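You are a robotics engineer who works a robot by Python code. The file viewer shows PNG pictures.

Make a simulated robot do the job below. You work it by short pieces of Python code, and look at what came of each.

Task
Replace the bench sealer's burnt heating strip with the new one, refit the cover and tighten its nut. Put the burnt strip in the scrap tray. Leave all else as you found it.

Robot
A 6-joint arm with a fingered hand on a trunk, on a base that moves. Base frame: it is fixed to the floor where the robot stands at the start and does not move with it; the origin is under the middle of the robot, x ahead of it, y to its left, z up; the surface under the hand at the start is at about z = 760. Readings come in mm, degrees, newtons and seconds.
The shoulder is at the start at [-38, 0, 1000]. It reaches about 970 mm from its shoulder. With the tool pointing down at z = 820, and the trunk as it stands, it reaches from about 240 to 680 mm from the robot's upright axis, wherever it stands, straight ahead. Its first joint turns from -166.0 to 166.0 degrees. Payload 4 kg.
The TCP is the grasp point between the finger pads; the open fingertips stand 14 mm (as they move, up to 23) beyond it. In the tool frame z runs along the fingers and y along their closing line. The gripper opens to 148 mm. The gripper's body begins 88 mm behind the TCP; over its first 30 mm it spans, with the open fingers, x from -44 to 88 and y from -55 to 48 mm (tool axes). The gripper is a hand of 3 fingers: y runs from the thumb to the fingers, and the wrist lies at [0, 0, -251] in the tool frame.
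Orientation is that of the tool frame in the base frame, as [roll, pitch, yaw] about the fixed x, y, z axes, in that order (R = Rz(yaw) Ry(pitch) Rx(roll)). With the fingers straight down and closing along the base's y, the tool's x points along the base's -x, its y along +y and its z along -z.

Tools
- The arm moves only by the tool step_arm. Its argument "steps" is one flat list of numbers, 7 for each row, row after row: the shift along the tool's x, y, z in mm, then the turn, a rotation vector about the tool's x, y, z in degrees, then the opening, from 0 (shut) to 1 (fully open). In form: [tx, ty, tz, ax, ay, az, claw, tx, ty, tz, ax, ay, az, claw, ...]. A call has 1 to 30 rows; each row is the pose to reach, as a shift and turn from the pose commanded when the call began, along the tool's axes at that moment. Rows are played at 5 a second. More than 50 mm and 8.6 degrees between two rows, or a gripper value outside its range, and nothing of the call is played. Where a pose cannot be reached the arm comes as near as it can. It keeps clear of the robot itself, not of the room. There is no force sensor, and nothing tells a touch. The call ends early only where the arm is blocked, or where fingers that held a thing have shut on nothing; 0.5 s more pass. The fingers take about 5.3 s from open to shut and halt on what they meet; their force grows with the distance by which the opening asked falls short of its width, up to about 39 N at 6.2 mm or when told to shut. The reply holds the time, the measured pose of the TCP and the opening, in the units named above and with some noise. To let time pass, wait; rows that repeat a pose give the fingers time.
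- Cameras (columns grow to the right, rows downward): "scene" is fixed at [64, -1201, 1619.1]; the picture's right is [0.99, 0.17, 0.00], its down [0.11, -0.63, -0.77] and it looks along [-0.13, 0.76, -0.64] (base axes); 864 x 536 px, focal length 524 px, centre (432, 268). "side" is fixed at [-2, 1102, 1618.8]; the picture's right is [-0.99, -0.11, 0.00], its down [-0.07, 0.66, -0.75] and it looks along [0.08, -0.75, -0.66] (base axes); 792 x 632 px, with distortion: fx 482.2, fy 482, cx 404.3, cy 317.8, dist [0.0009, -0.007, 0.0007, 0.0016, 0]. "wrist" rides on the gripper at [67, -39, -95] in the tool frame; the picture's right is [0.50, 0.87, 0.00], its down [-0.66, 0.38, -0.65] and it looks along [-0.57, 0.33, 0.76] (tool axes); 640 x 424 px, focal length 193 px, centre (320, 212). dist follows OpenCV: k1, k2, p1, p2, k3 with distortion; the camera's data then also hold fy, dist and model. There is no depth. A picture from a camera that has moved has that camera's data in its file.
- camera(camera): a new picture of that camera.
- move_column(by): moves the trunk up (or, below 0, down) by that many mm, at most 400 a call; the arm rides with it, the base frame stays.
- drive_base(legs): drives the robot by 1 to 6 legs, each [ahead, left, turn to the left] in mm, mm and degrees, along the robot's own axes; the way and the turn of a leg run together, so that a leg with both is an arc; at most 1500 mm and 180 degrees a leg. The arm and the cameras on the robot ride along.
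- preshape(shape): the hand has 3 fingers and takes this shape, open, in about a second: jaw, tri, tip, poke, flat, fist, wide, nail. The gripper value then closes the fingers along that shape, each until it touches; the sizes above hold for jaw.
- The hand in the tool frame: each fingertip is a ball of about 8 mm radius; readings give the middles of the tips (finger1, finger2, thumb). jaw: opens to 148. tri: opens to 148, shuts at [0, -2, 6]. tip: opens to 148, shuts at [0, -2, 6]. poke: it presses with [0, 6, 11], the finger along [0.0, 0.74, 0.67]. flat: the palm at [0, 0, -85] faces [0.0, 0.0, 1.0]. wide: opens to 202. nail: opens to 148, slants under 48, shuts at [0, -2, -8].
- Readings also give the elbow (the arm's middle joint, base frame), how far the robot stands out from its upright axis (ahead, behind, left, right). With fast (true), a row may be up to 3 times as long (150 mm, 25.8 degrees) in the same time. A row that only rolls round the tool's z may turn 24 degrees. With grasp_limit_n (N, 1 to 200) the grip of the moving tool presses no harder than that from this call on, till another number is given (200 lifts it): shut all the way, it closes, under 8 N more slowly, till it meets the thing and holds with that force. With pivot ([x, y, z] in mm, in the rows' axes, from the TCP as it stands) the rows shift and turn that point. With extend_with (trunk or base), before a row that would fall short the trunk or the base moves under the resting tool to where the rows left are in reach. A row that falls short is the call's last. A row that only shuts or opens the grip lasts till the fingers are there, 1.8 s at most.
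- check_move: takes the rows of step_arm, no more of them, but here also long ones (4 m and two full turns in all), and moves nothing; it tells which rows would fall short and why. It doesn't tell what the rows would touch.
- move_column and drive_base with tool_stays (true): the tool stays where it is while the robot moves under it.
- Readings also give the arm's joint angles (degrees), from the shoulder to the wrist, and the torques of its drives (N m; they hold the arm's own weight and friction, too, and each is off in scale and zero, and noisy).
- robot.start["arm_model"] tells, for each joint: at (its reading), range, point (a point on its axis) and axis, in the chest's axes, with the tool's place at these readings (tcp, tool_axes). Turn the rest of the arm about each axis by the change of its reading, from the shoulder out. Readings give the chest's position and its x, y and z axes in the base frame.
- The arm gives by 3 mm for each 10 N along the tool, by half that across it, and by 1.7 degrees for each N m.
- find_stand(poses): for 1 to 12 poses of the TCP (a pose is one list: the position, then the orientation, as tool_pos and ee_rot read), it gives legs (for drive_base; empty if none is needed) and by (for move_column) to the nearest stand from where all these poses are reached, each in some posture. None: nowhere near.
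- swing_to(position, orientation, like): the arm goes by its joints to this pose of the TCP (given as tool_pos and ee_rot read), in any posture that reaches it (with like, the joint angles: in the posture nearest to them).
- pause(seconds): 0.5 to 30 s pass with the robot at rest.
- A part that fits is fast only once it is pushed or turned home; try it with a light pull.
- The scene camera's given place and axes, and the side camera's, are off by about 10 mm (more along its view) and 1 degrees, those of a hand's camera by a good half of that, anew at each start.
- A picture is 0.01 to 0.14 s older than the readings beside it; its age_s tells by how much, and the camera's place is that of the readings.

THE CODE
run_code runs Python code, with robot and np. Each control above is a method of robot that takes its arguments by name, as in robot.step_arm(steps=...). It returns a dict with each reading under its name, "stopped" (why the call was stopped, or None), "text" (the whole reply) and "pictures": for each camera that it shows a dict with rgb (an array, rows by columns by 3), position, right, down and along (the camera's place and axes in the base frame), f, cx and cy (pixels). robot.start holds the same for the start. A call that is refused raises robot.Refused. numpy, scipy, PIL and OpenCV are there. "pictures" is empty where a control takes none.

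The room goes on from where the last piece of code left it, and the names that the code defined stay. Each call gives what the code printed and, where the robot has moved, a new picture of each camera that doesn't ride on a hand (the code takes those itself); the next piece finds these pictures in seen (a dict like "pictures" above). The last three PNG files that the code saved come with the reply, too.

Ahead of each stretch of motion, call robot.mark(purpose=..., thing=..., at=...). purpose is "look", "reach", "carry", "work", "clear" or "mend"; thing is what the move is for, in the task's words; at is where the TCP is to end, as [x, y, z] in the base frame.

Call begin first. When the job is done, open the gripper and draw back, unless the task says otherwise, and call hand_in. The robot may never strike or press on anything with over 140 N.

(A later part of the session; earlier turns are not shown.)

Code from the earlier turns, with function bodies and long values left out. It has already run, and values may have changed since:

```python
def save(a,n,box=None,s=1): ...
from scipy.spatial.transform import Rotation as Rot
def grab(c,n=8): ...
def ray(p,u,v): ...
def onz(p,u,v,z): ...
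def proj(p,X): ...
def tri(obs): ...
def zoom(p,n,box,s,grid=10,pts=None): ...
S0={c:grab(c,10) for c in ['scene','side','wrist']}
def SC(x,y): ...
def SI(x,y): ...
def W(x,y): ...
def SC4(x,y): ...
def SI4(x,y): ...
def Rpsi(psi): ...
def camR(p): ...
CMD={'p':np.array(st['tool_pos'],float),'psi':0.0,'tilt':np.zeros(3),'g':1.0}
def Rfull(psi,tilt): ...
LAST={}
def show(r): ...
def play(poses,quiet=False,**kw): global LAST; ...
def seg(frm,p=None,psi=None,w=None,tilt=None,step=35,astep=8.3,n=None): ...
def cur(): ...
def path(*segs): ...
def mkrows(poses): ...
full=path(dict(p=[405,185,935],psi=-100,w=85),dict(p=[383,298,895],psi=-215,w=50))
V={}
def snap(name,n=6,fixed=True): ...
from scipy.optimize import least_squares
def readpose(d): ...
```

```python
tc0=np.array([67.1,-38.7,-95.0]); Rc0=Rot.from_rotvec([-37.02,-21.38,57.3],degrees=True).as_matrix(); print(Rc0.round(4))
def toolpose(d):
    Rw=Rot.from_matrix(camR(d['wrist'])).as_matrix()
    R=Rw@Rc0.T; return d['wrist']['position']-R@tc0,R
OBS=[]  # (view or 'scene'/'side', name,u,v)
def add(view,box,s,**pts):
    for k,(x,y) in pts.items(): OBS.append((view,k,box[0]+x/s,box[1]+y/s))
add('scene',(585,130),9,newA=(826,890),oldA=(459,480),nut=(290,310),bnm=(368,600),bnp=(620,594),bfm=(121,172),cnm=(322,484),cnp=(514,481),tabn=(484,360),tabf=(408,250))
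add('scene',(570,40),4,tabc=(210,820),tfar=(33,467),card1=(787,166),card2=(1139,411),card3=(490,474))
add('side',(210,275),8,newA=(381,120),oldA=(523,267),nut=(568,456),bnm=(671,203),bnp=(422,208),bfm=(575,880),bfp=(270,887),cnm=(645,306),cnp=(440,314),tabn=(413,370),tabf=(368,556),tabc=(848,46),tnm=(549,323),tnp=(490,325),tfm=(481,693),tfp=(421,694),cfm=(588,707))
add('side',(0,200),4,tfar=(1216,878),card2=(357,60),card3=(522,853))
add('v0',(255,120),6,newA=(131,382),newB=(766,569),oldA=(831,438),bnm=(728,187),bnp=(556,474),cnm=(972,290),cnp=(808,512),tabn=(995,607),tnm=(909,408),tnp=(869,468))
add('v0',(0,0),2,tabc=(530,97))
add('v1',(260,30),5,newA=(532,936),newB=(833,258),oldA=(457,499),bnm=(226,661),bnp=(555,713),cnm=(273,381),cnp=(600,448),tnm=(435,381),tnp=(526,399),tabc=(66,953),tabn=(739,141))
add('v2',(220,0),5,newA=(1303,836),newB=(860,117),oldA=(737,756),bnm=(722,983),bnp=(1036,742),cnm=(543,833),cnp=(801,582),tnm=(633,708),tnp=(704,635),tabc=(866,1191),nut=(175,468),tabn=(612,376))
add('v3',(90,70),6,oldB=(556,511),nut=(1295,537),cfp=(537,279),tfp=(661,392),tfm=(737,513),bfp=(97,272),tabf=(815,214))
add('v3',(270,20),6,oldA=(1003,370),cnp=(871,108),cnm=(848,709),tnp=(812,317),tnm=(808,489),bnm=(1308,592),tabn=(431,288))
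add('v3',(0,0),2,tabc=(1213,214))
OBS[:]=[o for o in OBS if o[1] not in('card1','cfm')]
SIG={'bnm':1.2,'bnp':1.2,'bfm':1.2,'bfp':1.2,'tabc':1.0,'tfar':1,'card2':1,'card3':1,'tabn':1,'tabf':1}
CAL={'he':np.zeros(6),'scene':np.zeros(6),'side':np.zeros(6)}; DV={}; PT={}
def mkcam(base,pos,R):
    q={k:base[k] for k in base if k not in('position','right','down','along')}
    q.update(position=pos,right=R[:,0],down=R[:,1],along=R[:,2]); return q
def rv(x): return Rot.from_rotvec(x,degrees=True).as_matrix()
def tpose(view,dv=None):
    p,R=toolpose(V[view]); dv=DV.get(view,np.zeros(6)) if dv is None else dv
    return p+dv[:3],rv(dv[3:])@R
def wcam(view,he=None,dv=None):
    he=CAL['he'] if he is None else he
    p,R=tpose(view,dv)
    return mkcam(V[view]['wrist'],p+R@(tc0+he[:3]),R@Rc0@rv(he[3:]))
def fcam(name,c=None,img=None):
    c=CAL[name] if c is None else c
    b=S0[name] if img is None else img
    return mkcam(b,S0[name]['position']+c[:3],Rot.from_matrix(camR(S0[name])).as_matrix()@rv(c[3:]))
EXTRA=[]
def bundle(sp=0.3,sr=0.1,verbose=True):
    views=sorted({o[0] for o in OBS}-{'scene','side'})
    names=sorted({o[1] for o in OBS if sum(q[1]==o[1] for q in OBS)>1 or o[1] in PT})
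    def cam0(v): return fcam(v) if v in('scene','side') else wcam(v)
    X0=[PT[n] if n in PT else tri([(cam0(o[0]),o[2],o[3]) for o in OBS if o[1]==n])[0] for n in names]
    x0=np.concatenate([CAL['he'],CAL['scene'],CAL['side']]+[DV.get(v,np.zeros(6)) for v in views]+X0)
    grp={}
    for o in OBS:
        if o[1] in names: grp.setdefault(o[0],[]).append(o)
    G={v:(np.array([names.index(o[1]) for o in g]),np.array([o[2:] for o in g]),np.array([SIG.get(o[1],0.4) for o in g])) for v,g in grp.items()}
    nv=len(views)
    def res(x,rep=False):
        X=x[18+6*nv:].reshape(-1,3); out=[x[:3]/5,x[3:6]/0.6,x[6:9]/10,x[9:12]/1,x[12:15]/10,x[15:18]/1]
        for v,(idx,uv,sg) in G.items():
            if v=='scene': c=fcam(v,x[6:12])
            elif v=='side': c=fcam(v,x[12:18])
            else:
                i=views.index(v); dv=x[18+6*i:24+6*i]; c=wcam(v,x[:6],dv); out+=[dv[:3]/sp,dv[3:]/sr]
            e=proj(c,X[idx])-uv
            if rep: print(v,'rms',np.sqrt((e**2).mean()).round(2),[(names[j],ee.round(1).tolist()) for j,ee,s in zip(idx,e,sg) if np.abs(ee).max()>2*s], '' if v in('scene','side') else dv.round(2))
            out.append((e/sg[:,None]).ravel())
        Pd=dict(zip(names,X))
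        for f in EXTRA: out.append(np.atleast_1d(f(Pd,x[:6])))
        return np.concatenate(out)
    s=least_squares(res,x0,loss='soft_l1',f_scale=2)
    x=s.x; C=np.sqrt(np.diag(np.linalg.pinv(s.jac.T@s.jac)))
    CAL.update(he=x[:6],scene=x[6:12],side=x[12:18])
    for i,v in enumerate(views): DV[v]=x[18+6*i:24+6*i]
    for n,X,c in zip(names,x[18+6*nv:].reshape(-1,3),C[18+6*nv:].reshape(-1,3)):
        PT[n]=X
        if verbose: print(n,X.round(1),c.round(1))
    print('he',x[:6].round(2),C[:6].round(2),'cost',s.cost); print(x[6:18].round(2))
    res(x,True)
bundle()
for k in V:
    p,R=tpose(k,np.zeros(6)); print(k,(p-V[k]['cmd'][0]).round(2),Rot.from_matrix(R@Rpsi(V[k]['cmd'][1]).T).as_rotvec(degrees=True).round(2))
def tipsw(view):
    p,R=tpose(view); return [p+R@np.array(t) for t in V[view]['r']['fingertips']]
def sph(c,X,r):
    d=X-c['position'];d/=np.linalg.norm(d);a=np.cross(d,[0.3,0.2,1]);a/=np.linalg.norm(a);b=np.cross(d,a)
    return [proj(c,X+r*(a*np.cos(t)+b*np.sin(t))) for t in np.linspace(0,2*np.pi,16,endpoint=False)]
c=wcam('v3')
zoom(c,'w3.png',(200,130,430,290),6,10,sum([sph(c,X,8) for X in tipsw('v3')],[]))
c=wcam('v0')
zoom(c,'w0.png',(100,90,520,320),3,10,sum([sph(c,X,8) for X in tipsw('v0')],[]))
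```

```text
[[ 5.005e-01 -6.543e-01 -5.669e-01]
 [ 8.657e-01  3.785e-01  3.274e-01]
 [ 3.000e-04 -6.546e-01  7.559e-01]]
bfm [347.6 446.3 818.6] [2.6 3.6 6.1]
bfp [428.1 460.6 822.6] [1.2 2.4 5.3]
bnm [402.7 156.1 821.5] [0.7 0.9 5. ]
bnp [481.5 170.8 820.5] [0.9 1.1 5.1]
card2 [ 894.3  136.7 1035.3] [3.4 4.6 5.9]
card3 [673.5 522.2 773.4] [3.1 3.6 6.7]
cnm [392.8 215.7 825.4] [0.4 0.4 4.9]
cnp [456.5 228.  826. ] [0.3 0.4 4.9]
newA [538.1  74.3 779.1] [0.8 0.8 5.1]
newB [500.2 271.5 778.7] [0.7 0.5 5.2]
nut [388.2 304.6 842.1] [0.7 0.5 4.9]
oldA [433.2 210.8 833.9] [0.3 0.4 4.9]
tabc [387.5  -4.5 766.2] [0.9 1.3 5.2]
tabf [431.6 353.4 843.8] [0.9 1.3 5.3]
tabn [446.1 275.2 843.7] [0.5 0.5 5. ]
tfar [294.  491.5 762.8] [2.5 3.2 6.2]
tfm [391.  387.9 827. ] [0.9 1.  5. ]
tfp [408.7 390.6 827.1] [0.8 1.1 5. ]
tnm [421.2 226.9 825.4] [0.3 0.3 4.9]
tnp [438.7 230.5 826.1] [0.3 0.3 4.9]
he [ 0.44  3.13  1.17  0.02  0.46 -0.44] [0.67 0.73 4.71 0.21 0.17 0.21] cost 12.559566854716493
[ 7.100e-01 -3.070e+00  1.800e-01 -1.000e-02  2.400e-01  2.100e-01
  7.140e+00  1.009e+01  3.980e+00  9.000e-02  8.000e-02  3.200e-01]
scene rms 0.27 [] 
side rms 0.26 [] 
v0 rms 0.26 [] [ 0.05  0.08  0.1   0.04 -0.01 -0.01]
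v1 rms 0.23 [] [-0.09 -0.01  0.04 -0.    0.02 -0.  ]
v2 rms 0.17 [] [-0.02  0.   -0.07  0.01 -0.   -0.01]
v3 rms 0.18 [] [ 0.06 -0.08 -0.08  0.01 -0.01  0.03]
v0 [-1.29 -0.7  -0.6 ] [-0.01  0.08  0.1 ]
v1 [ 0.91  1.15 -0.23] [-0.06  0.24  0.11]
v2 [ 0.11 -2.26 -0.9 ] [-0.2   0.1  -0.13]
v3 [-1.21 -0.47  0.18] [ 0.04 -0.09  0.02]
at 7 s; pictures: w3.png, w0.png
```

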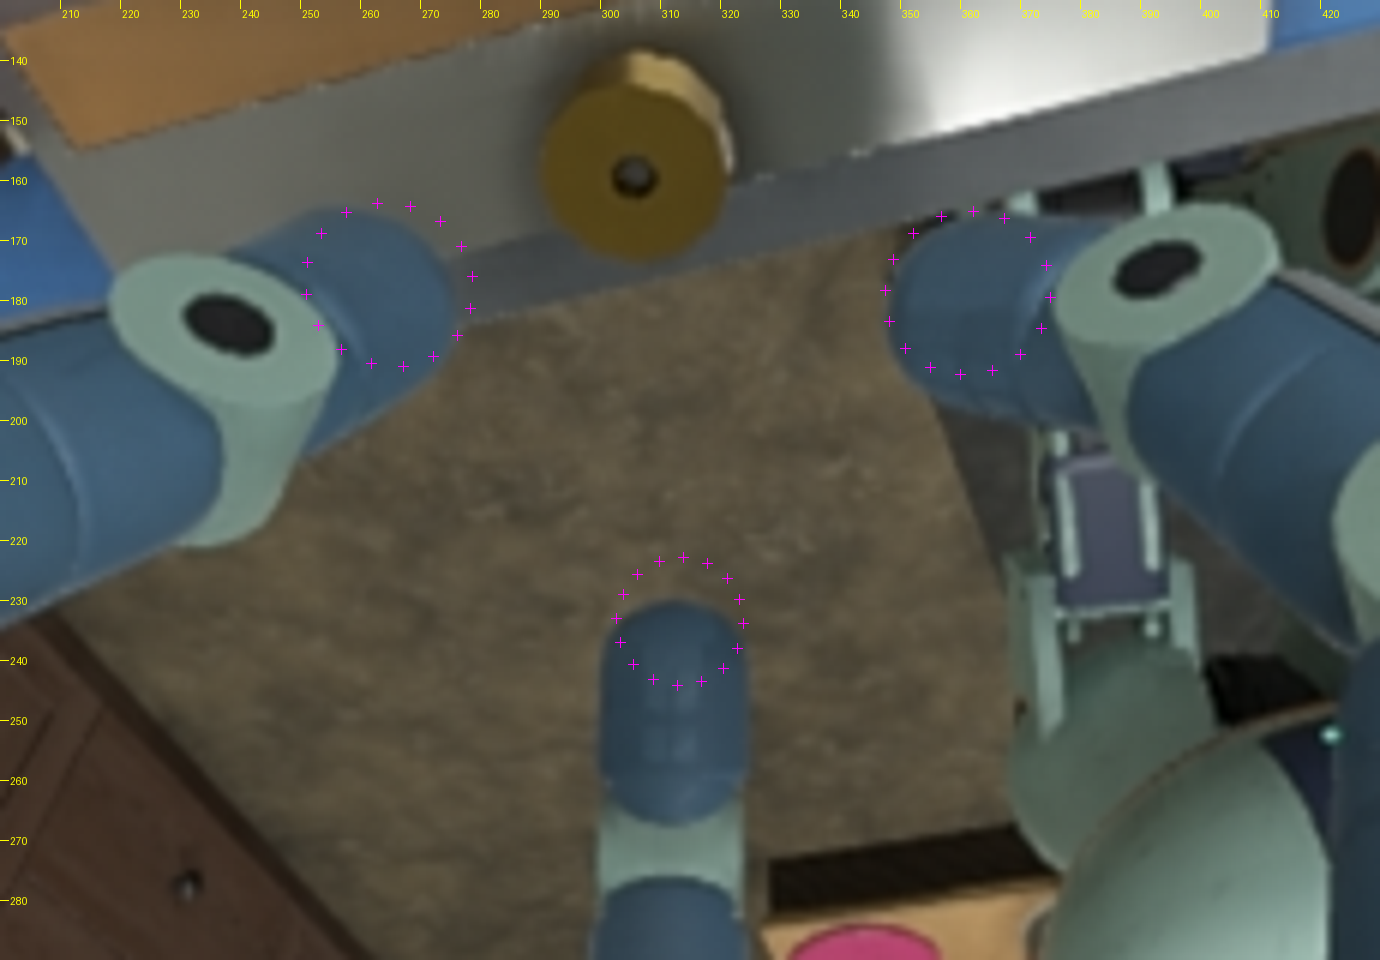

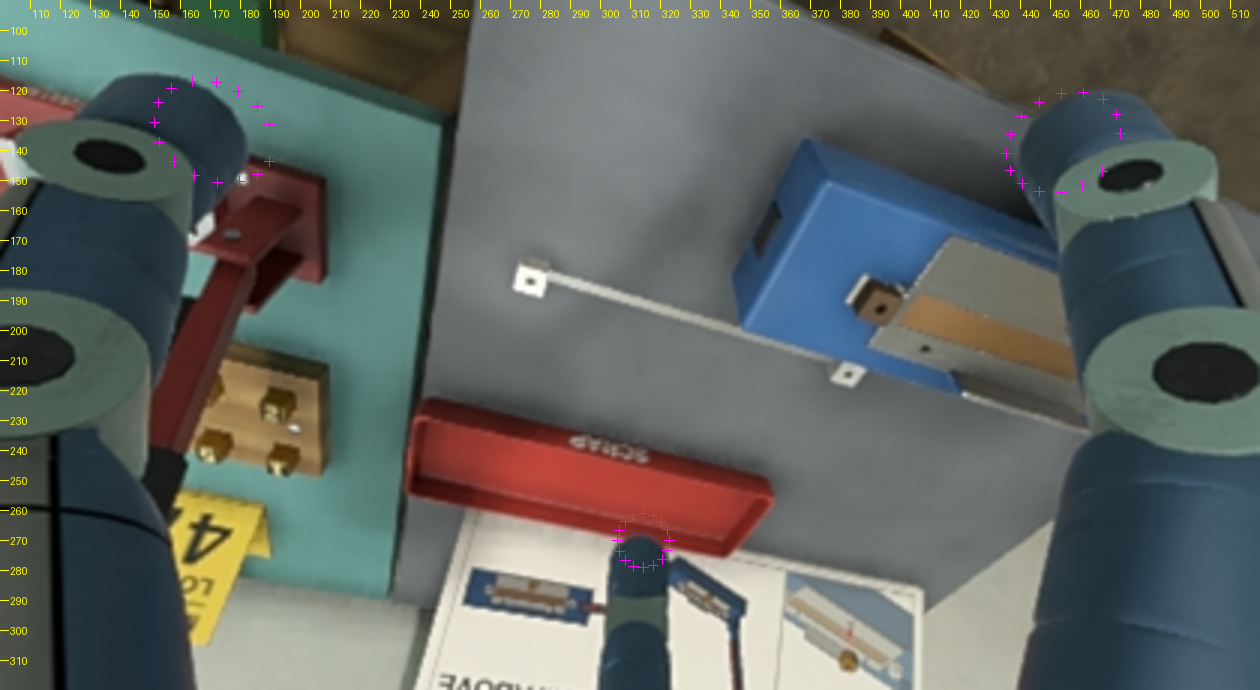

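```python
def ftip(w,i):
    r=w/2+8.2
    a=np.radians([30,150,-90][i]); return np.array([r*np.cos(a),r*np.sin(a),6.0])
SIL=[(48.8,1,312.5,229.8),(148,1,313,268.5),(84.2,1,312.5,245.3),(66.9,1,312.7,238),(48.8,2,275.8,182),(48.8,0,348,181),(148,2,182,138),(148,0,439.5,142),(48.8,2,270,169.5),(48.8,0,353,170)]
def silres(Pd,he):
    o=tc0+he[:3];R=Rc0@rv(he[3:]);out=[]
    for w,i,u,v in SIL:
        d=R@np.array([(u-320)/193.1,(v-212)/193.1,1]);d/=np.linalg.norm(d)
        out.append((np.linalg.norm(np.cross(ftip(w,i)-o,d))-8)/1.0)
    return np.array(out)
EXTRA[:]=[silres]
bundle(sp=0.15,sr=0.05)
print(silres(None,CAL['he']).round(1))
c=wcam('v3');z=PT['nut'][2]
for uv in [(290,158),(321,158.5),(305.5,143.7),(306,173.7)]: print(onz(c,*uv,z)-PT['nut'])
print('oldB',onz(c,90+556/6,70+511/6,PT['oldA'][2]))
```

```text
bfm [347.3 446.2 811.8] [2.6 3.6 3.6]
bfp [427.9 461.1 816.2] [1.1 2.3 2.2]
bnm [402.7 156.  814.9] [0.6 0.9 1.6]
bnp [481.5 170.7 813.8] [0.9 1.1 1.9]
card2 [ 895.7  136.9 1028.6] [3.3 4.5 3.4]
card3 [674.3 522.8 765.8] [3.  3.5 3.8]
cnm [392.7 215.6 818.7] [0.3 0.3 1.1]
cnp [456.5 227.9 819.3] [0.2 0.3 1.1]
newA [538.3  74.2 772.2] [0.6 0.7 1.5]
newB [500.2 271.5 771.5] [0.5 0.4 1.9]
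nut [388.  304.6 835.6] [0.6 0.4 1.2]
oldA [433.1 210.7 827.3] [0.2 0.3 1. ]
tabc [387.6  -4.9 759.2] [0.7 1.2 1.9]
tabf [431.5 353.5 837.3] [0.8 1.2 2.2]
tabn [446.1 275.2 837. ] [0.4 0.4 1.5]
tfar [293.5 491.6 755.8] [2.4 3.1 3.5]
tfm [390.7 388.2 820.6] [0.7 0.9 1.3]
tfp [408.5 390.9 820.7] [0.7 0.9 1.4]
tnm [421.1 226.8 818.7] [0.3 0.3 1.1]
tnp [438.7 230.4 819.5] [0.2 0.3 1.1]
he [ 0.41  3.5   7.42  0.07  0.41 -0.55] [0.56 0.57 0.62 0.19 0.12 0.18] cost 17.42075934110574
[ 0.39 -4.78 -0.99 -0.12  0.2   0.29  6.3  10.87  2.19 -0.02  0.1   0.21]
scene rms 0.27 [] 
side rms 0.25 [] 
v0 rms 0.28 [] [ 0.03  0.04  0.04  0.02 -0.   -0.01]
v1 rms 0.23 [] [-0.07 -0.03  0.   -0.01  0.02  0.  ]
v2 rms 0.17 [] [-0.02  0.03 -0.02  0.01  0.    0.  ]
v3 rms 0.18 [] [ 0.06 -0.04 -0.02 -0.   -0.01  0.02]
[-0.  -0.6 -0.1 -0.  -1.1  0.5 -1.1  0.1  0.7  1.9]
[ 2.22071934 12.67516383  0.        ]
[ -0.05345117 -12.37731295   0.        ]
[12.95803127 -1.31204885  0.        ]
[-12.99556307   1.46893658   0.        ]
oldB [395.63223476 409.43737267 827.29112766]
at 7 s; pictures: none, as the robot has not moved
```

```python
def truepose():
    p=robot.camera(camera='wrist')['pictures']['wrist']
    return toolpose({'wrist':p})
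def err():
    p,R=truepose(); e=p-CMD['p']; a=Rot.from_matrix(R@Rfull(CMD['psi'],CMD['tilt']).T).as_rotvec(degrees=True)
    print('true',p.round(2),'err',e.round(2),a.round(2)); return e,a
robot.mark(purpose='reach',thing='nut',at=[388,304.6,836])
play(path(dict(p=[388.4,304.8,860],w=42,step=18),dict(p=[388.4,304.8,836.3],w=40,step=12)))
err(); snap('v4')
c=wcam('v4')
zoom(c,'w3.png',(200,110,430,270),6,10,[proj(c,PT['nut'])])
zoom(V['v4']['side'],'si.png',(220,270,330,380),8)
zoom(V['v4']['scene'],'sc.png',(580,110,680,210),8)
```

```text
{'stopped': None, 'clock': 8.3, 'tool_pos': [386.0, 303.1, 837.1], 'ee_rot': [180.0, -0.2, -34.9], 'grip_width': 39.2, 'fingertips': [[24.0, 13.7, 6.1], [-24.5, 13.9, 6.3], [0.6, -27.6, 6.2]], 'joint angles': [-37.2, 24.5, 0.0, 98.5, -9.2, 48.2, 167.8], 'joint torques': [-1.05, -23.41, -0.34, -7.78, 0.01, -0.36, -0.03]}
true [386.94 302.51 836.4 ] err [-1.46 -2.29  0.1 ] [-0.03 -0.07  0.09]
at 8 s; pictures: scene, side, w3.png, si.png, sc.png
```

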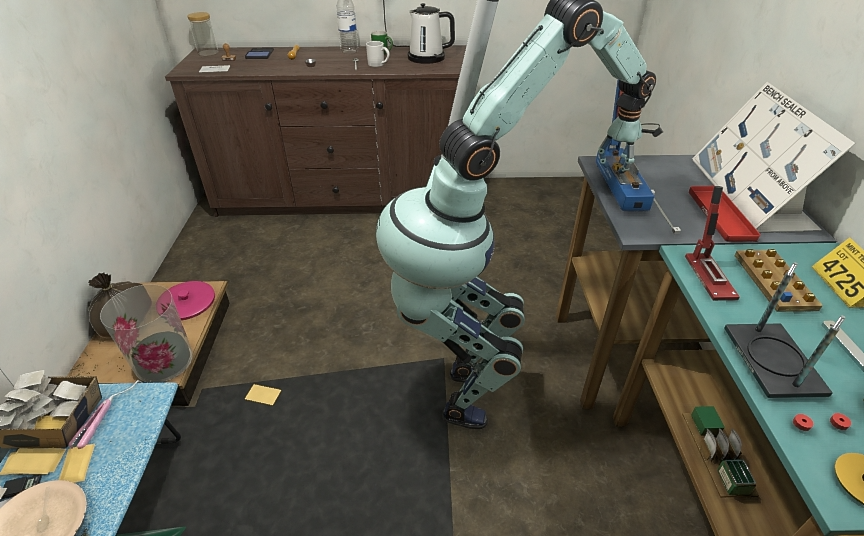

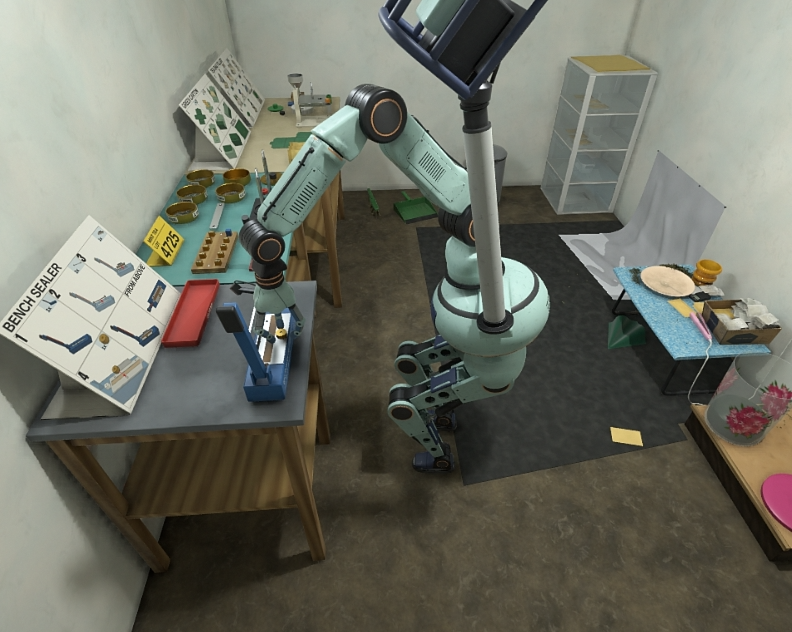

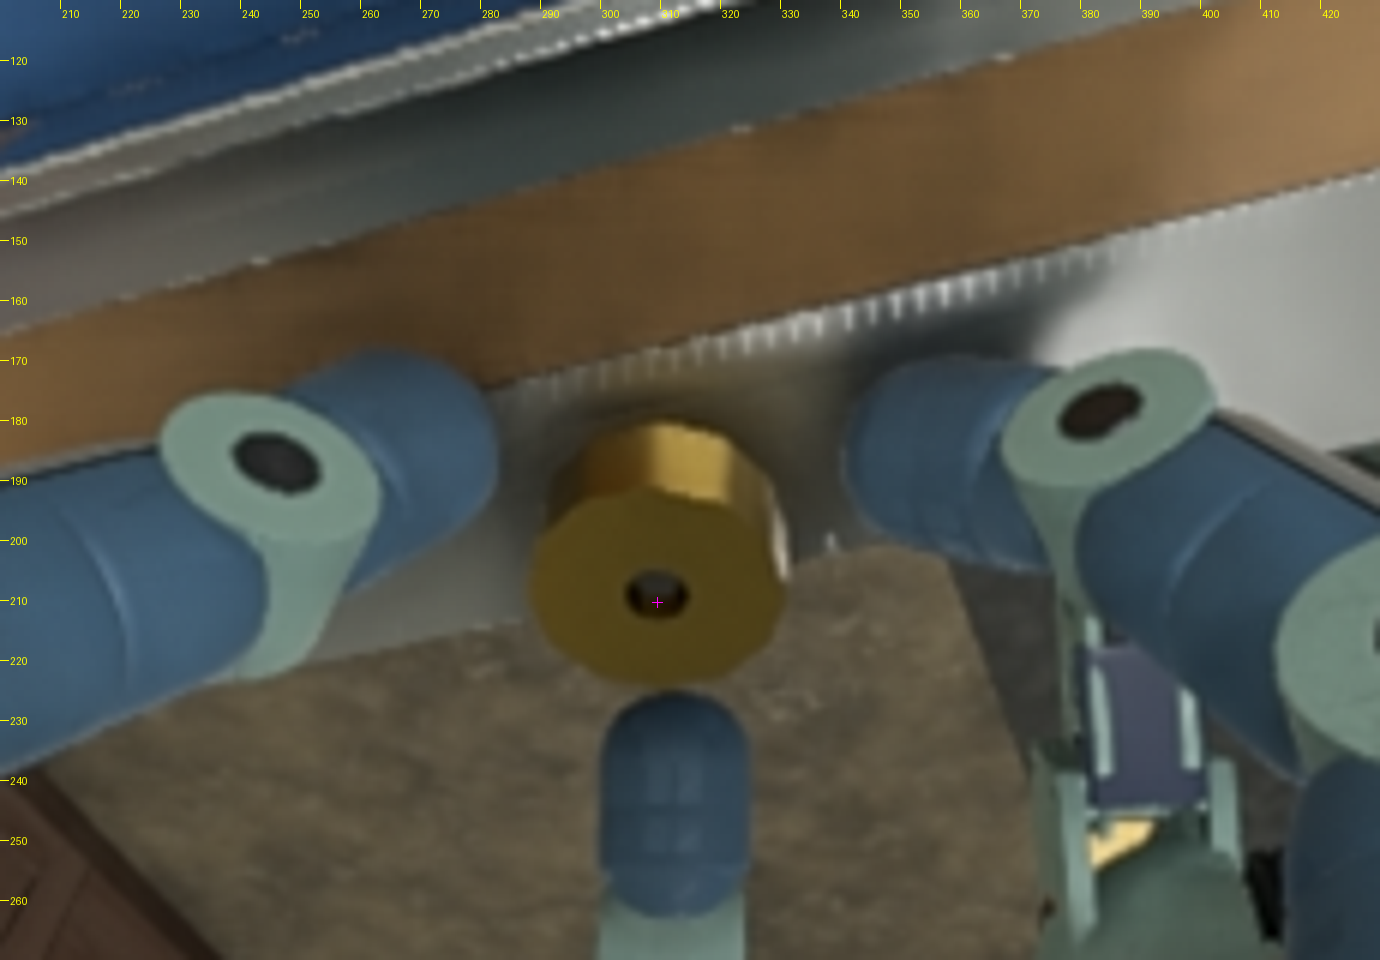

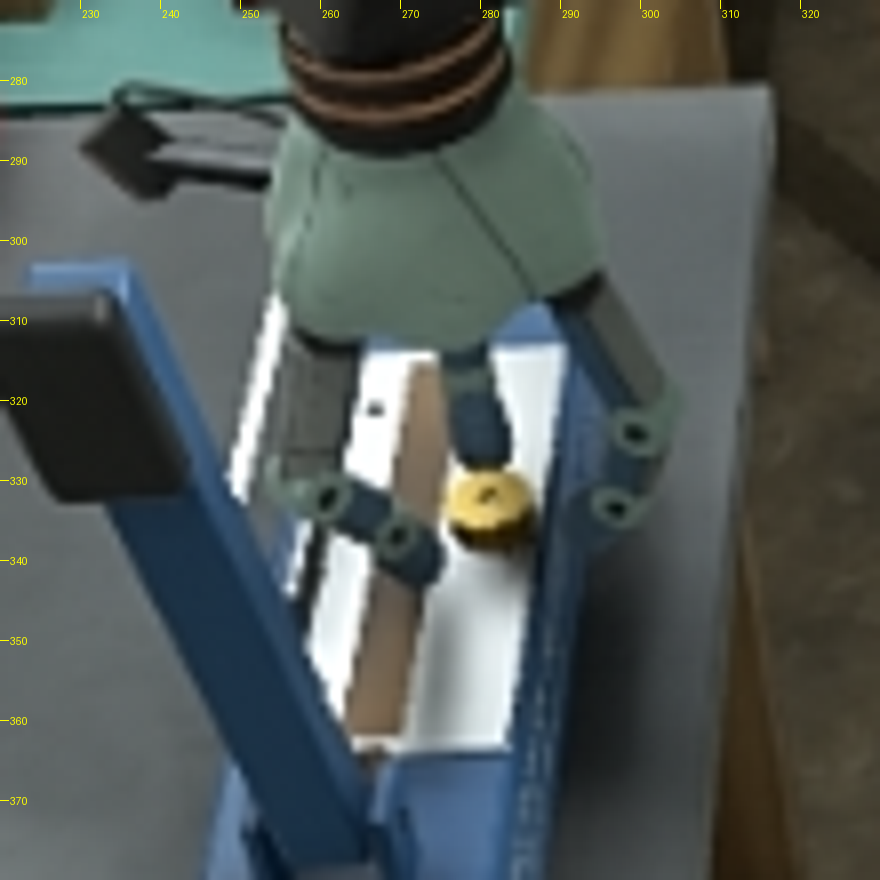

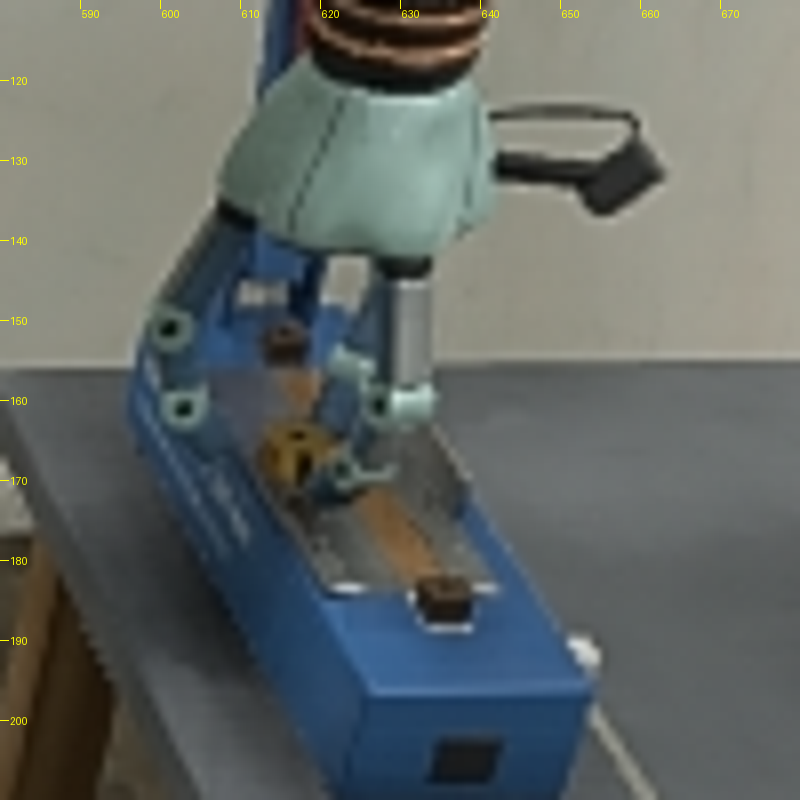

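```python
add('v4',(200,110),6,nut=(657,595))
add('scene',(580,110),8,oldB=(287,331))
bundle(sp=0.15,sr=0.05,verbose=False); print(PT['nut'],PT['oldB'])
tgt=np.array([*PT['nut'][:2],835.3])+np.array([1.2,1.5,0])
play(path(dict(p=tgt,w=32,n=2),dict(w=0,n=1),dict(n=1)))
err(); snap('v5')
c=wcam('v5')
zoom(c,'w3.png',(200,110,430,270),6,10,[proj(c,PT['nut'])])
zoom(c,'w1.png',(0,0,640,424),2,50,[proj(c,PT[k]) for k in PT])
```

```text
he [ 0.24  3.68  7.32  0.16  0.38 -0.56] [0.53 0.53 0.62 0.17 0.11 0.17] cost 18.841605983217217
[ 1.55 -7.85 -1.79 -0.08  0.15  0.2   5.46 13.07  2.41  0.03  0.1   0.2 ]
scene rms 0.26 [] 
side rms 0.26 [] 
v0 rms 0.28 [] [ 0.02  0.03  0.04  0.02 -0.   -0.01]
v1 rms 0.22 [] [-0.07 -0.05  0.01 -0.01  0.01  0.  ]
v2 rms 0.17 [] [ 0.01  0.04 -0.03  0.01 -0.   -0.  ]
v3 rms 0.18 [] [ 0.1  -0.03 -0.06  0.   -0.01  0.02]
v4 rms 0.2 [] [-0.05  0.    0.04  0.    0.    0.  ]
[387.70894322 304.6936393  834.52913295] [395.52529596 409.9000483  826.72372141]
{'stopped': None, 'clock': 9.8, 'tool_pos': [388.6, 304.8, 834.9], 'ee_rot': [179.9, -0.2, -34.9], 'grip_width': 30.2, 'fingertips': [[15.4, 9.3, 3.2], [-14.5, 9.1, 2.9], [-0.5, -17.0, 2.5]], 'joint angles': [-37.3, 25.0, 0.0, 98.1, -9.3, 48.3, 167.9], 'joint torques': [-2.16, -23.21, 0.3, -10.17, 0.5, -0.78, -0.03]}
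true [389.38 304.69 834.82] err [ 0.47 -1.5  -0.48] [-0.07 -0.2  -0.02]
at 10 s; pictures: scene, side, w3.png, w1.png
```

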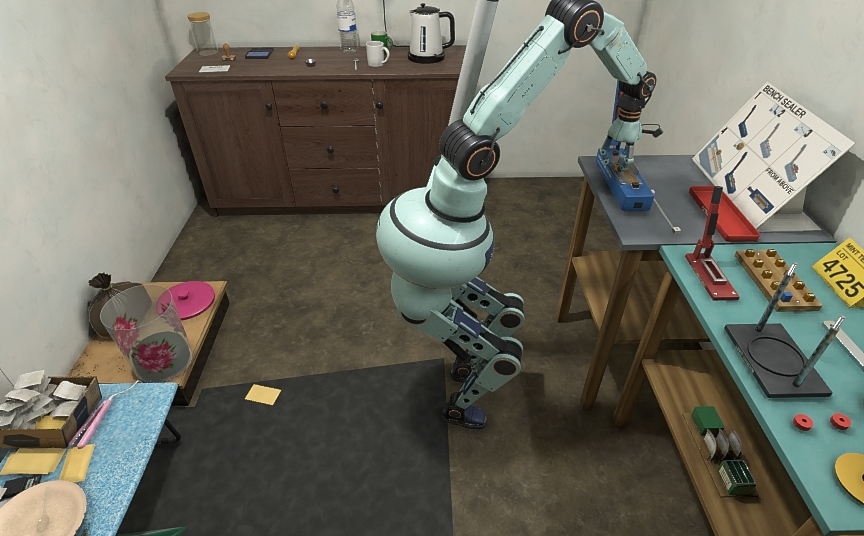

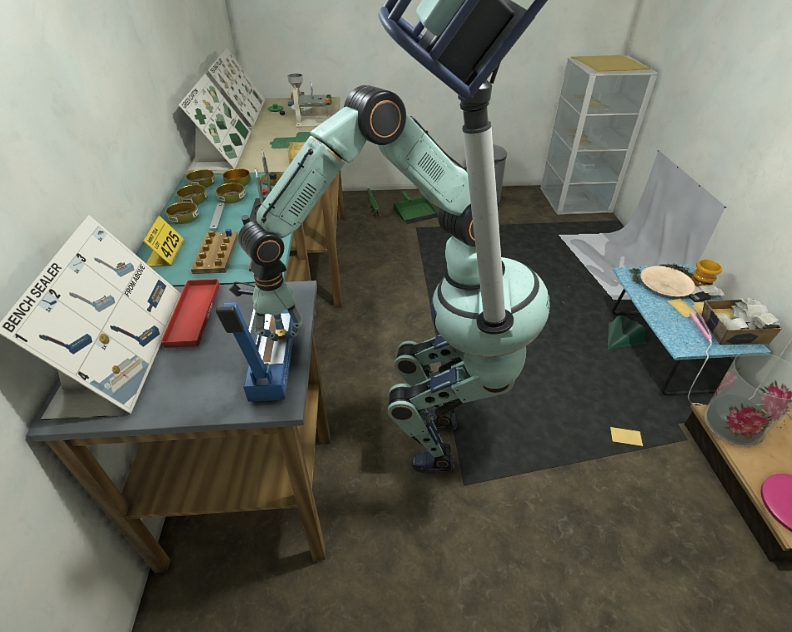

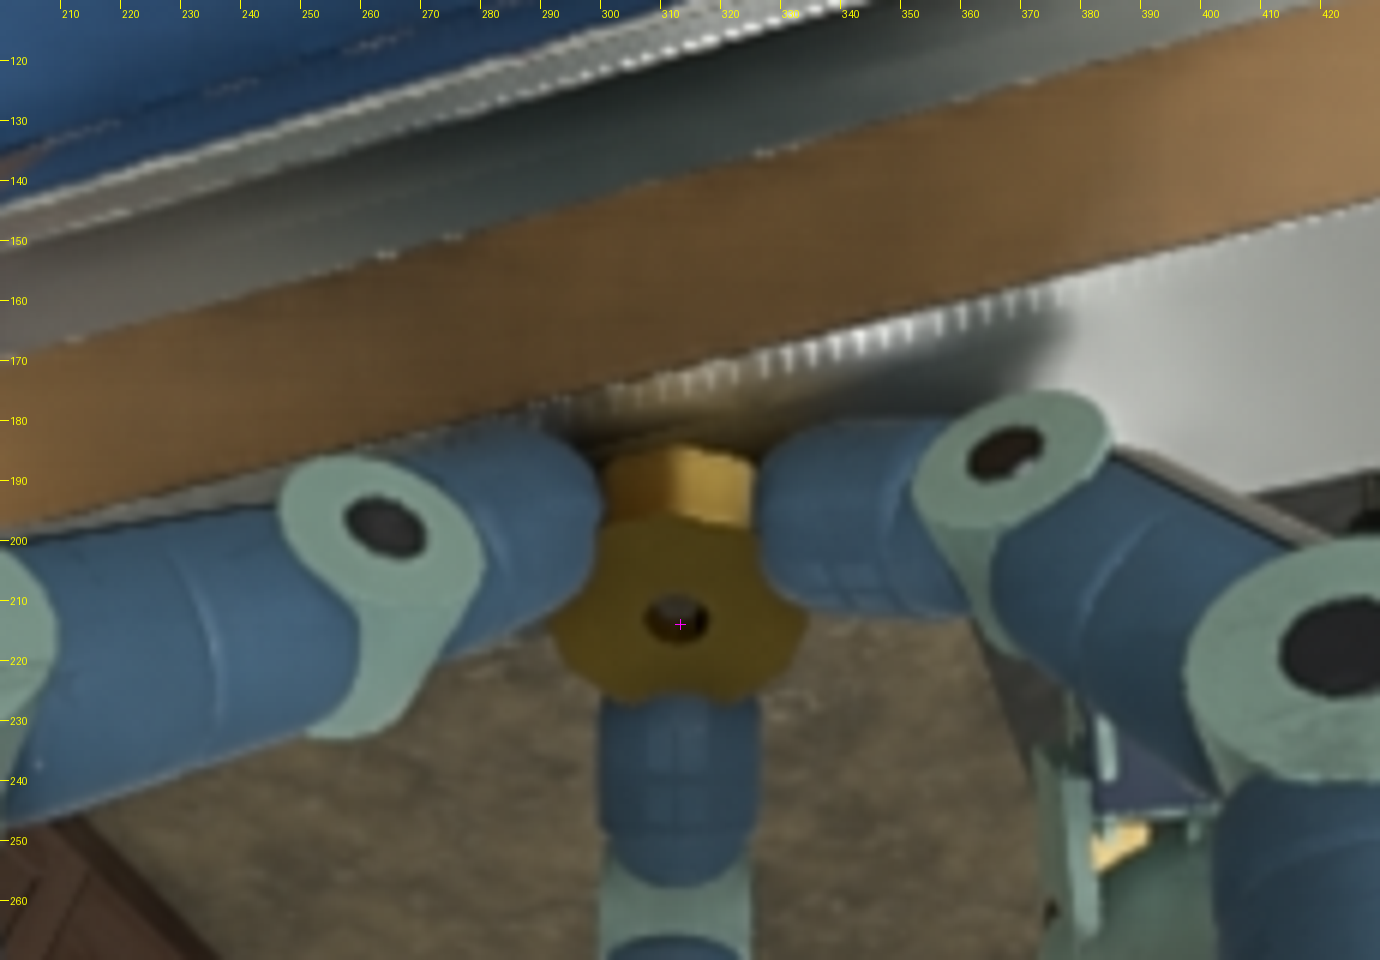

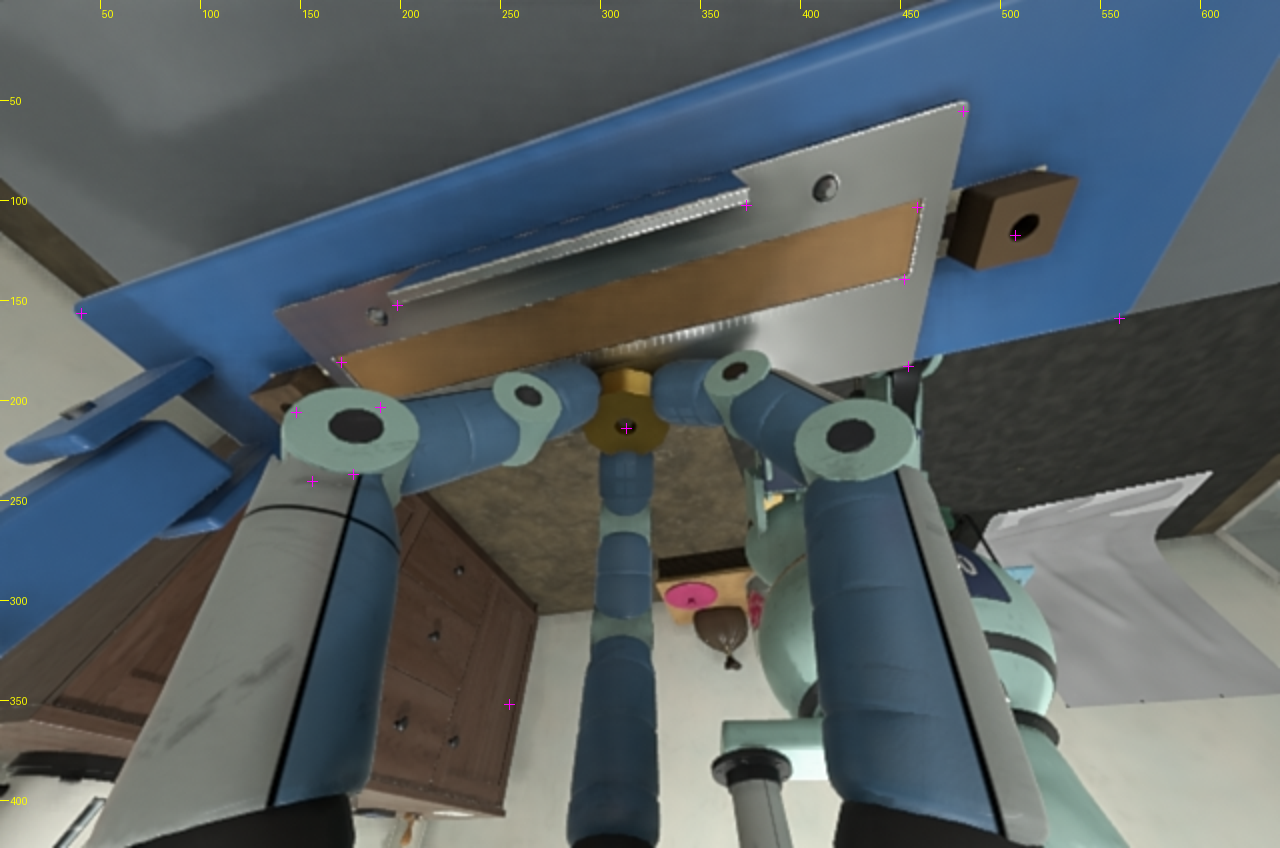

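```python
c=wcam('v4')
zoom(c,'w1.png',(340,40,580,200),6,10,[proj(c,PT[k]) for k in PT])
zoom(c,'w3.png',(20,110,260,270),6,10,[proj(c,PT[k]) for k in PT])
c=wcam('v5')
zoom(c,'w2.png',(340,40,580,200),6,10,[proj(c,PT[k]) for k in PT])
```

```text
at 10 s; pictures: w1.png, w3.png, w2.png
```

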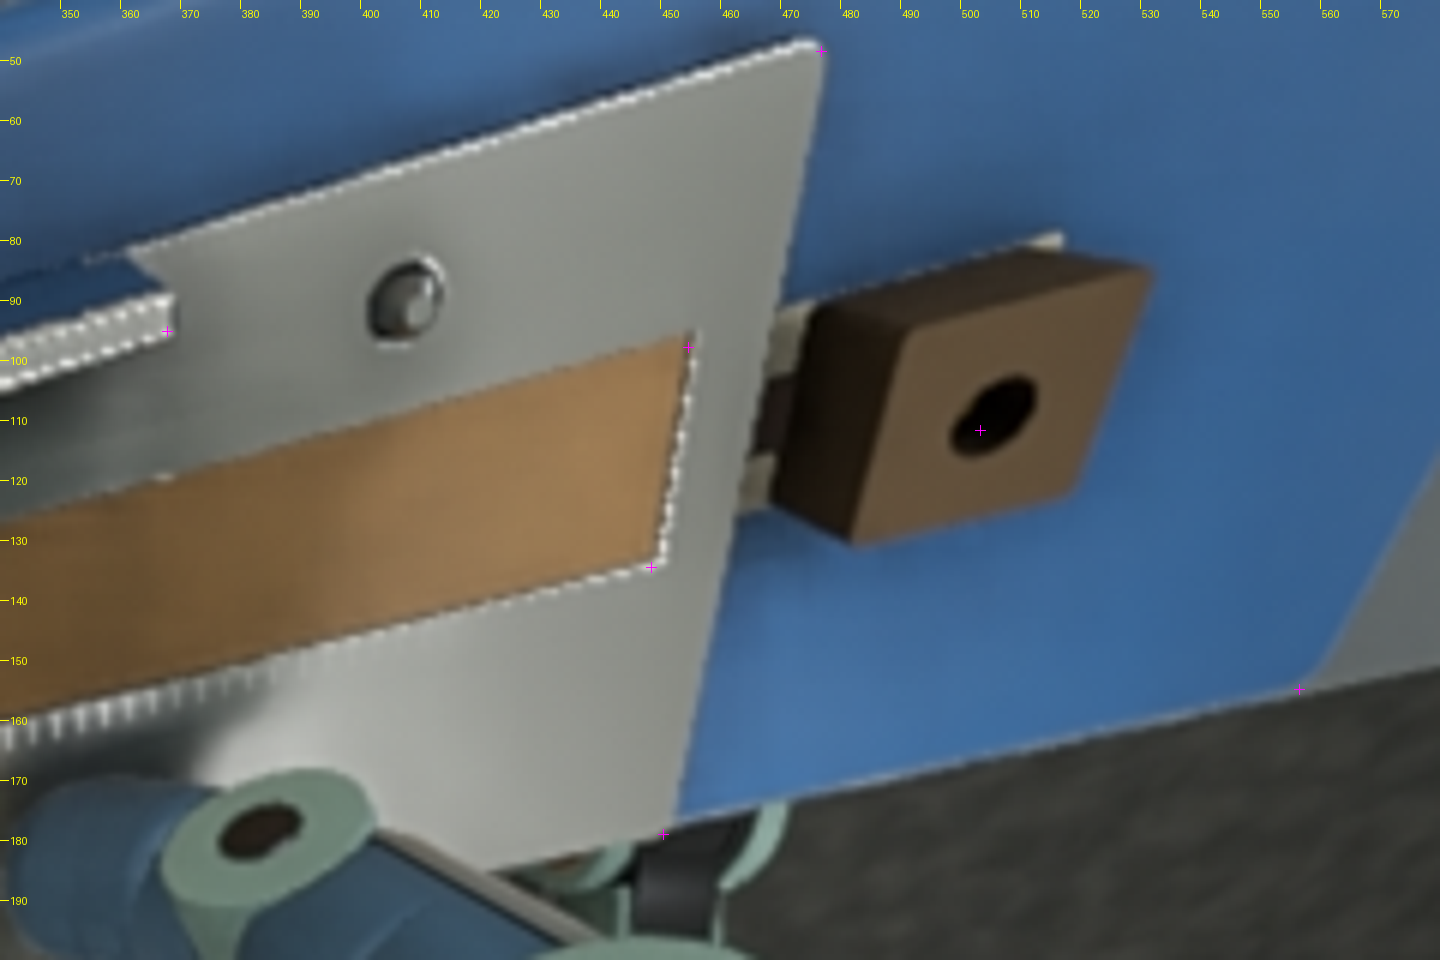

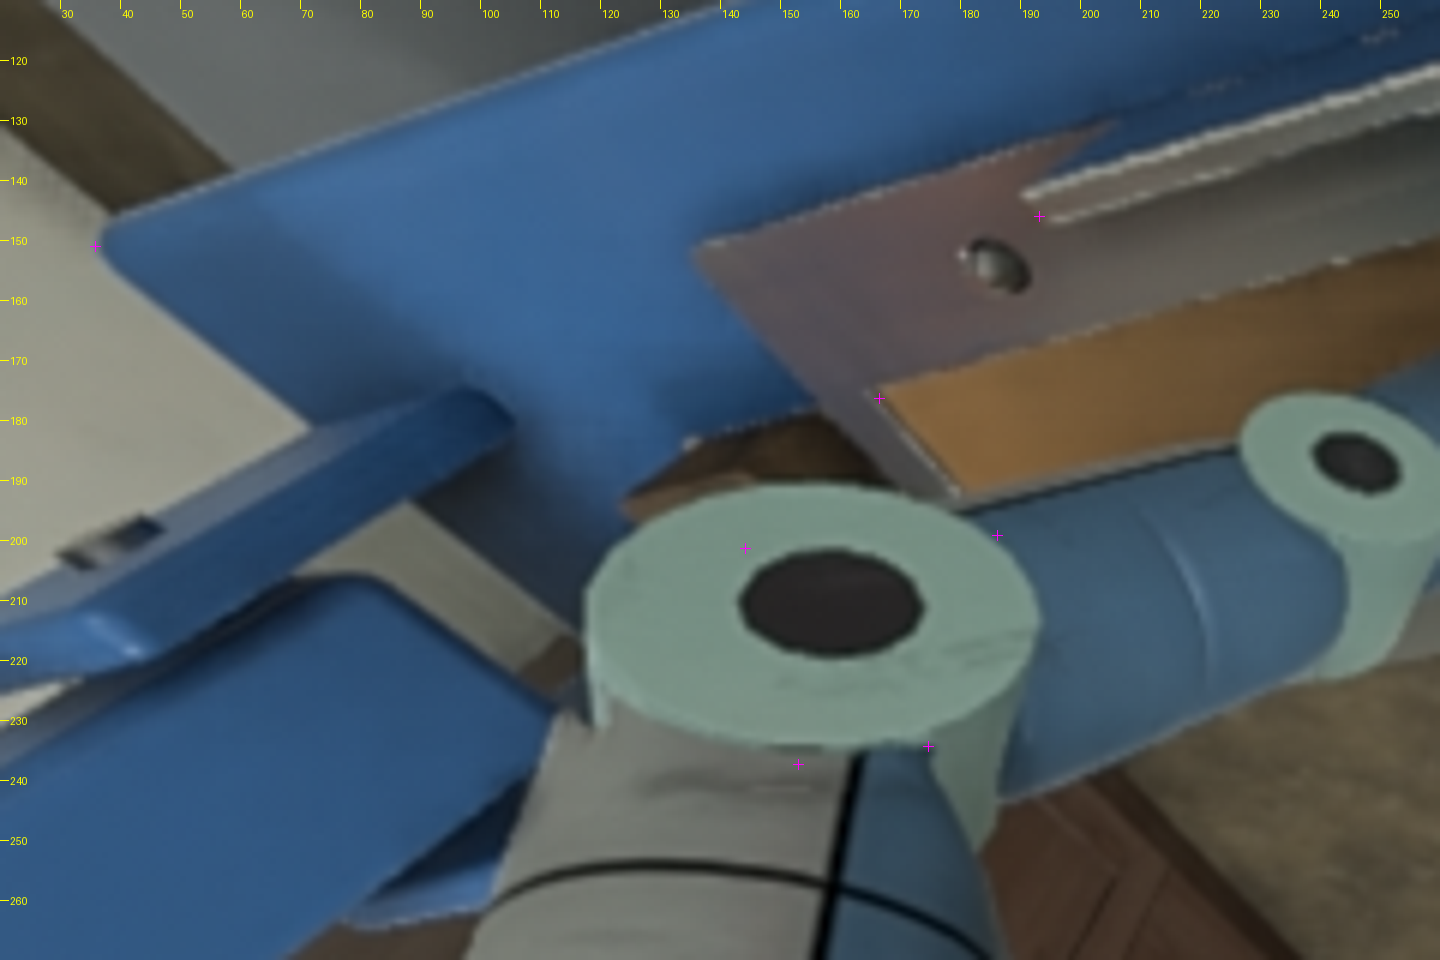

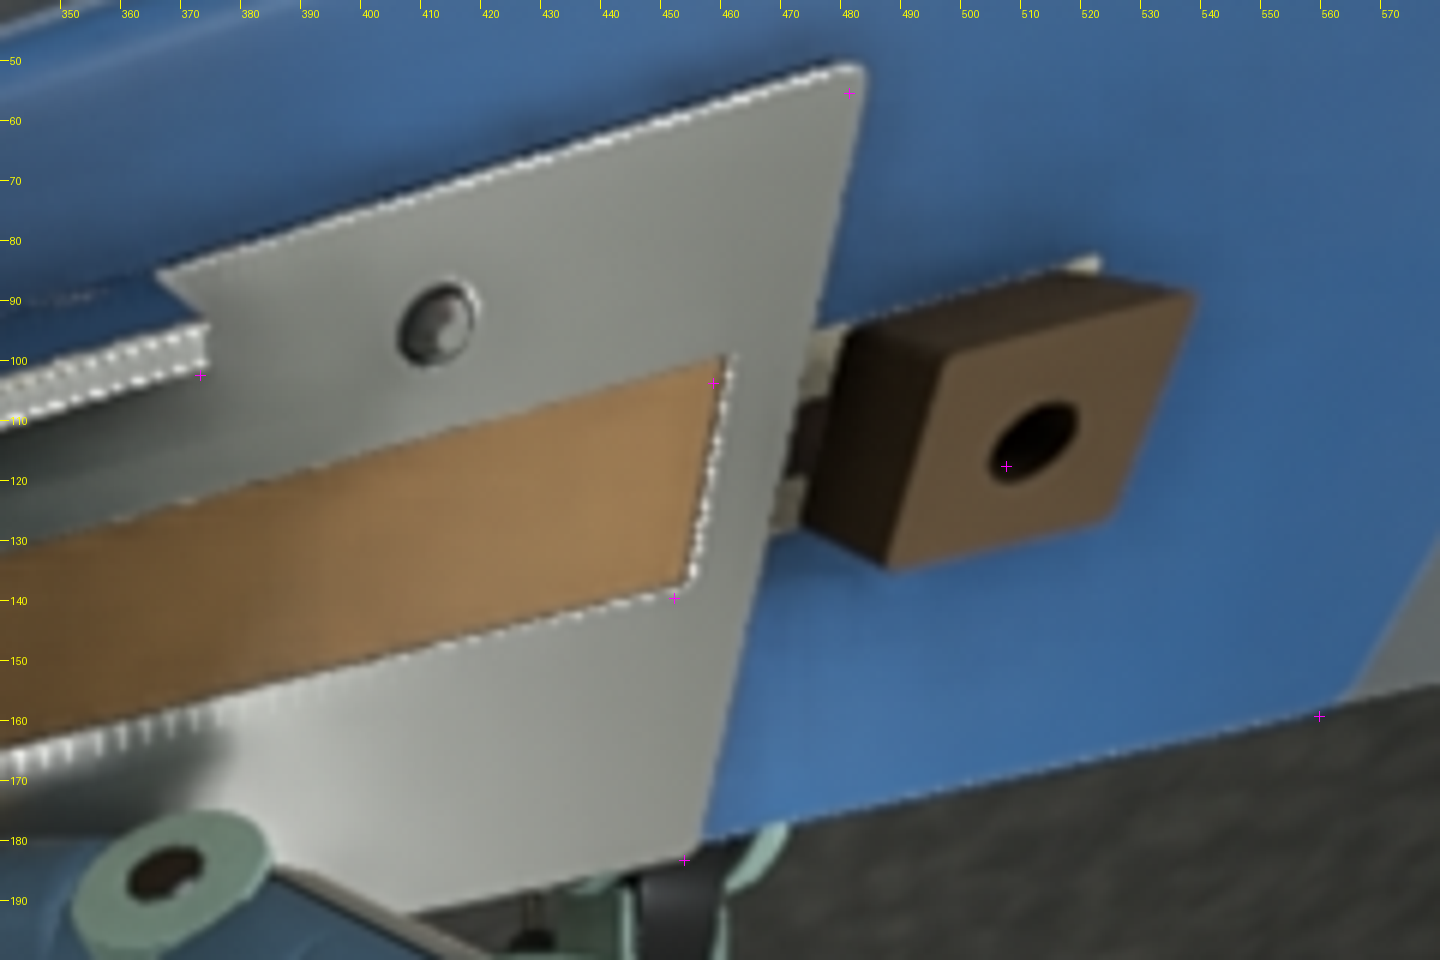

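```python
add('v4',(340,40),6,oldA=(994,417),cnp=(828,33),tnp=(696,331),tnm=(662,561),cnm=(673,826),bnm=(1312,680),tabn=(172,314))
add('v4',(20,110),6,bfp=(95,232),cfp=(689,248),tfp=(872,392),tabf=(1035,208))
add('v5',(340,40),6,oldA=(1034,442),cnp=(869,58),tnp=(732,354),tnm=(691,584),cnm=(699,852),bnm=(1345,698),tabn=(206,343))
add('v5',(200,110),6,nut=(677,619))
def toolpose(d):
    Rw=Rot.from_matrix(camR(d['wrist'])).as_matrix()
    R=Rw@Rc0.T; p=d['wrist']['position']-R@tc0
    if 'r' in d:
        p2,R2=readpose(d); p=(p+p2)/2; R=Rot.from_matrix(np.stack([R,R2])).mean().as_matrix()
    return p,R
def truepose():
    p=robot.camera(camera='wrist')['pictures']['wrist']
    return toolpose({'wrist':p,'r':LAST})
bundle(sp=0.35,sr=0.1)
robot.mark(purpose='work',thing='nut',at=[388.5,305.5,836])
play(path(dict(p=CMD['p']+[-0.4,-0.5,0.4],psi=-105)))
err(); snap('v6')
c=wcam('v6')
zoom(c,'w3.png',(200,110,430,270),6,10,[proj(c,PT['nut'])])
zoom(c,'w1.png',(0,0,640,424),2,50,[proj(c,PT[k]) for k in PT])
```

```text
bfm [347.7 445.1 813.2] [2.6 3.5 3.5]
bfp [428.1 459.5 815.7] [1.1 2.2 1.7]
bnm [403.2 156.4 815.8] [0.5 0.9 1.2]
bnp [481.3 171.  814.7] [0.9 1.1 1.8]
card2 [ 894.8  136.9 1027.8] [3.2 4.4 3.4]
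card3 [673.6 521.5 766.6] [3.  3.4 3.6]
cfp [423.5 400.3 818.7] [0.9 1.6 1.9]
cnm [393.3 215.5 819.9] [0.3 0.3 0.9]
cnp [456.4 227.8 820.1] [0.3 0.3 0.9]
newA [537.8  75.1 772.8] [0.7 0.8 1.3]
newB [500.2 271.2 772.3] [0.6 0.5 1.7]
nut [388.5 303.9 836.3] [0.6 0.4 0.9]
oldA [433.3 210.8 828.4] [0.3 0.3 0.9]
oldB [396.4 407.1 828.5] [1.1 1.7 2.1]
tabc [388.1  -3.7 760. ] [0.9 1.2 1.7]
tabf [431.5 352.1 838.2] [0.8 1.1 1.8]
tabn [446.1 274.6 837.9] [0.4 0.4 1.2]
tfar [293.9 490.2 757.6] [2.4 3.  3.4]
tfm [391.3 386.6 821.1] [0.8 0.8 1.2]
tfp [409.  389.3 821.5] [0.8 0.9 1.1]
tnm [421.3 226.7 820.3] [0.3 0.3 0.9]
tnp [438.9 230.2 820.3] [0.3 0.3 0.9]
he [-0.39  5.04  7.69  0.33  0.35 -0.54] [0.55 0.53 0.62 0.16 0.14 0.2 ] cost 22.36550687728497
[ 2.37 -0.48 -2.48 -0.08  0.16  0.39  8.77  5.39  2.34 -0.13  0.12  0.11]
scene rms 0.26 [] 
side rms 0.27 [] 
v0 rms 0.29 [] [-0.01  0.12  0.11  0.05  0.02 -0.  ]
v1 rms 0.25 [] [ 0.01 -0.16  0.1  -0.04 -0.02 -0.01]
v2 rms 0.16 [] [-0.11  0.26 -0.12  0.03  0.01  0.03]
v3 rms 0.2 [] [ 0.4  -0.07  0.14  0.   -0.04  0.01]
v4 rms 0.16 [] [ 0.25 -0.14  0.   -0.02 -0.01  0.01]
v5 rms 0.19 [] [-0.7  -0.   -0.24  0.05  0.01 -0.03]
{'stopped': None, 'clock': 13.0, 'tool_pos': [388.6, 304.7, 835.4], 'ee_rot': [180.0, 0.2, 75.2], 'grip_width': 30.2, 'fingertips': [[13.8, 9.4, 2.2], [-16.0, 9.2, 3.3], [-0.1, -16.7, 2.7]], 'joint angles': [-37.4, 25.1, 0.0, 98.0, -9.5, 48.5, 58.0], 'joint torques': [-2.61, -24.47, -0.15, -12.16, 0.36, -1.62, -0.07]}
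true [388.46 305.18 834.71] err [-0.05 -0.51 -0.99] [-0.2  -0.04  0.18]
at 13 s; pictures: scene, side, w3.png, w1.png
```

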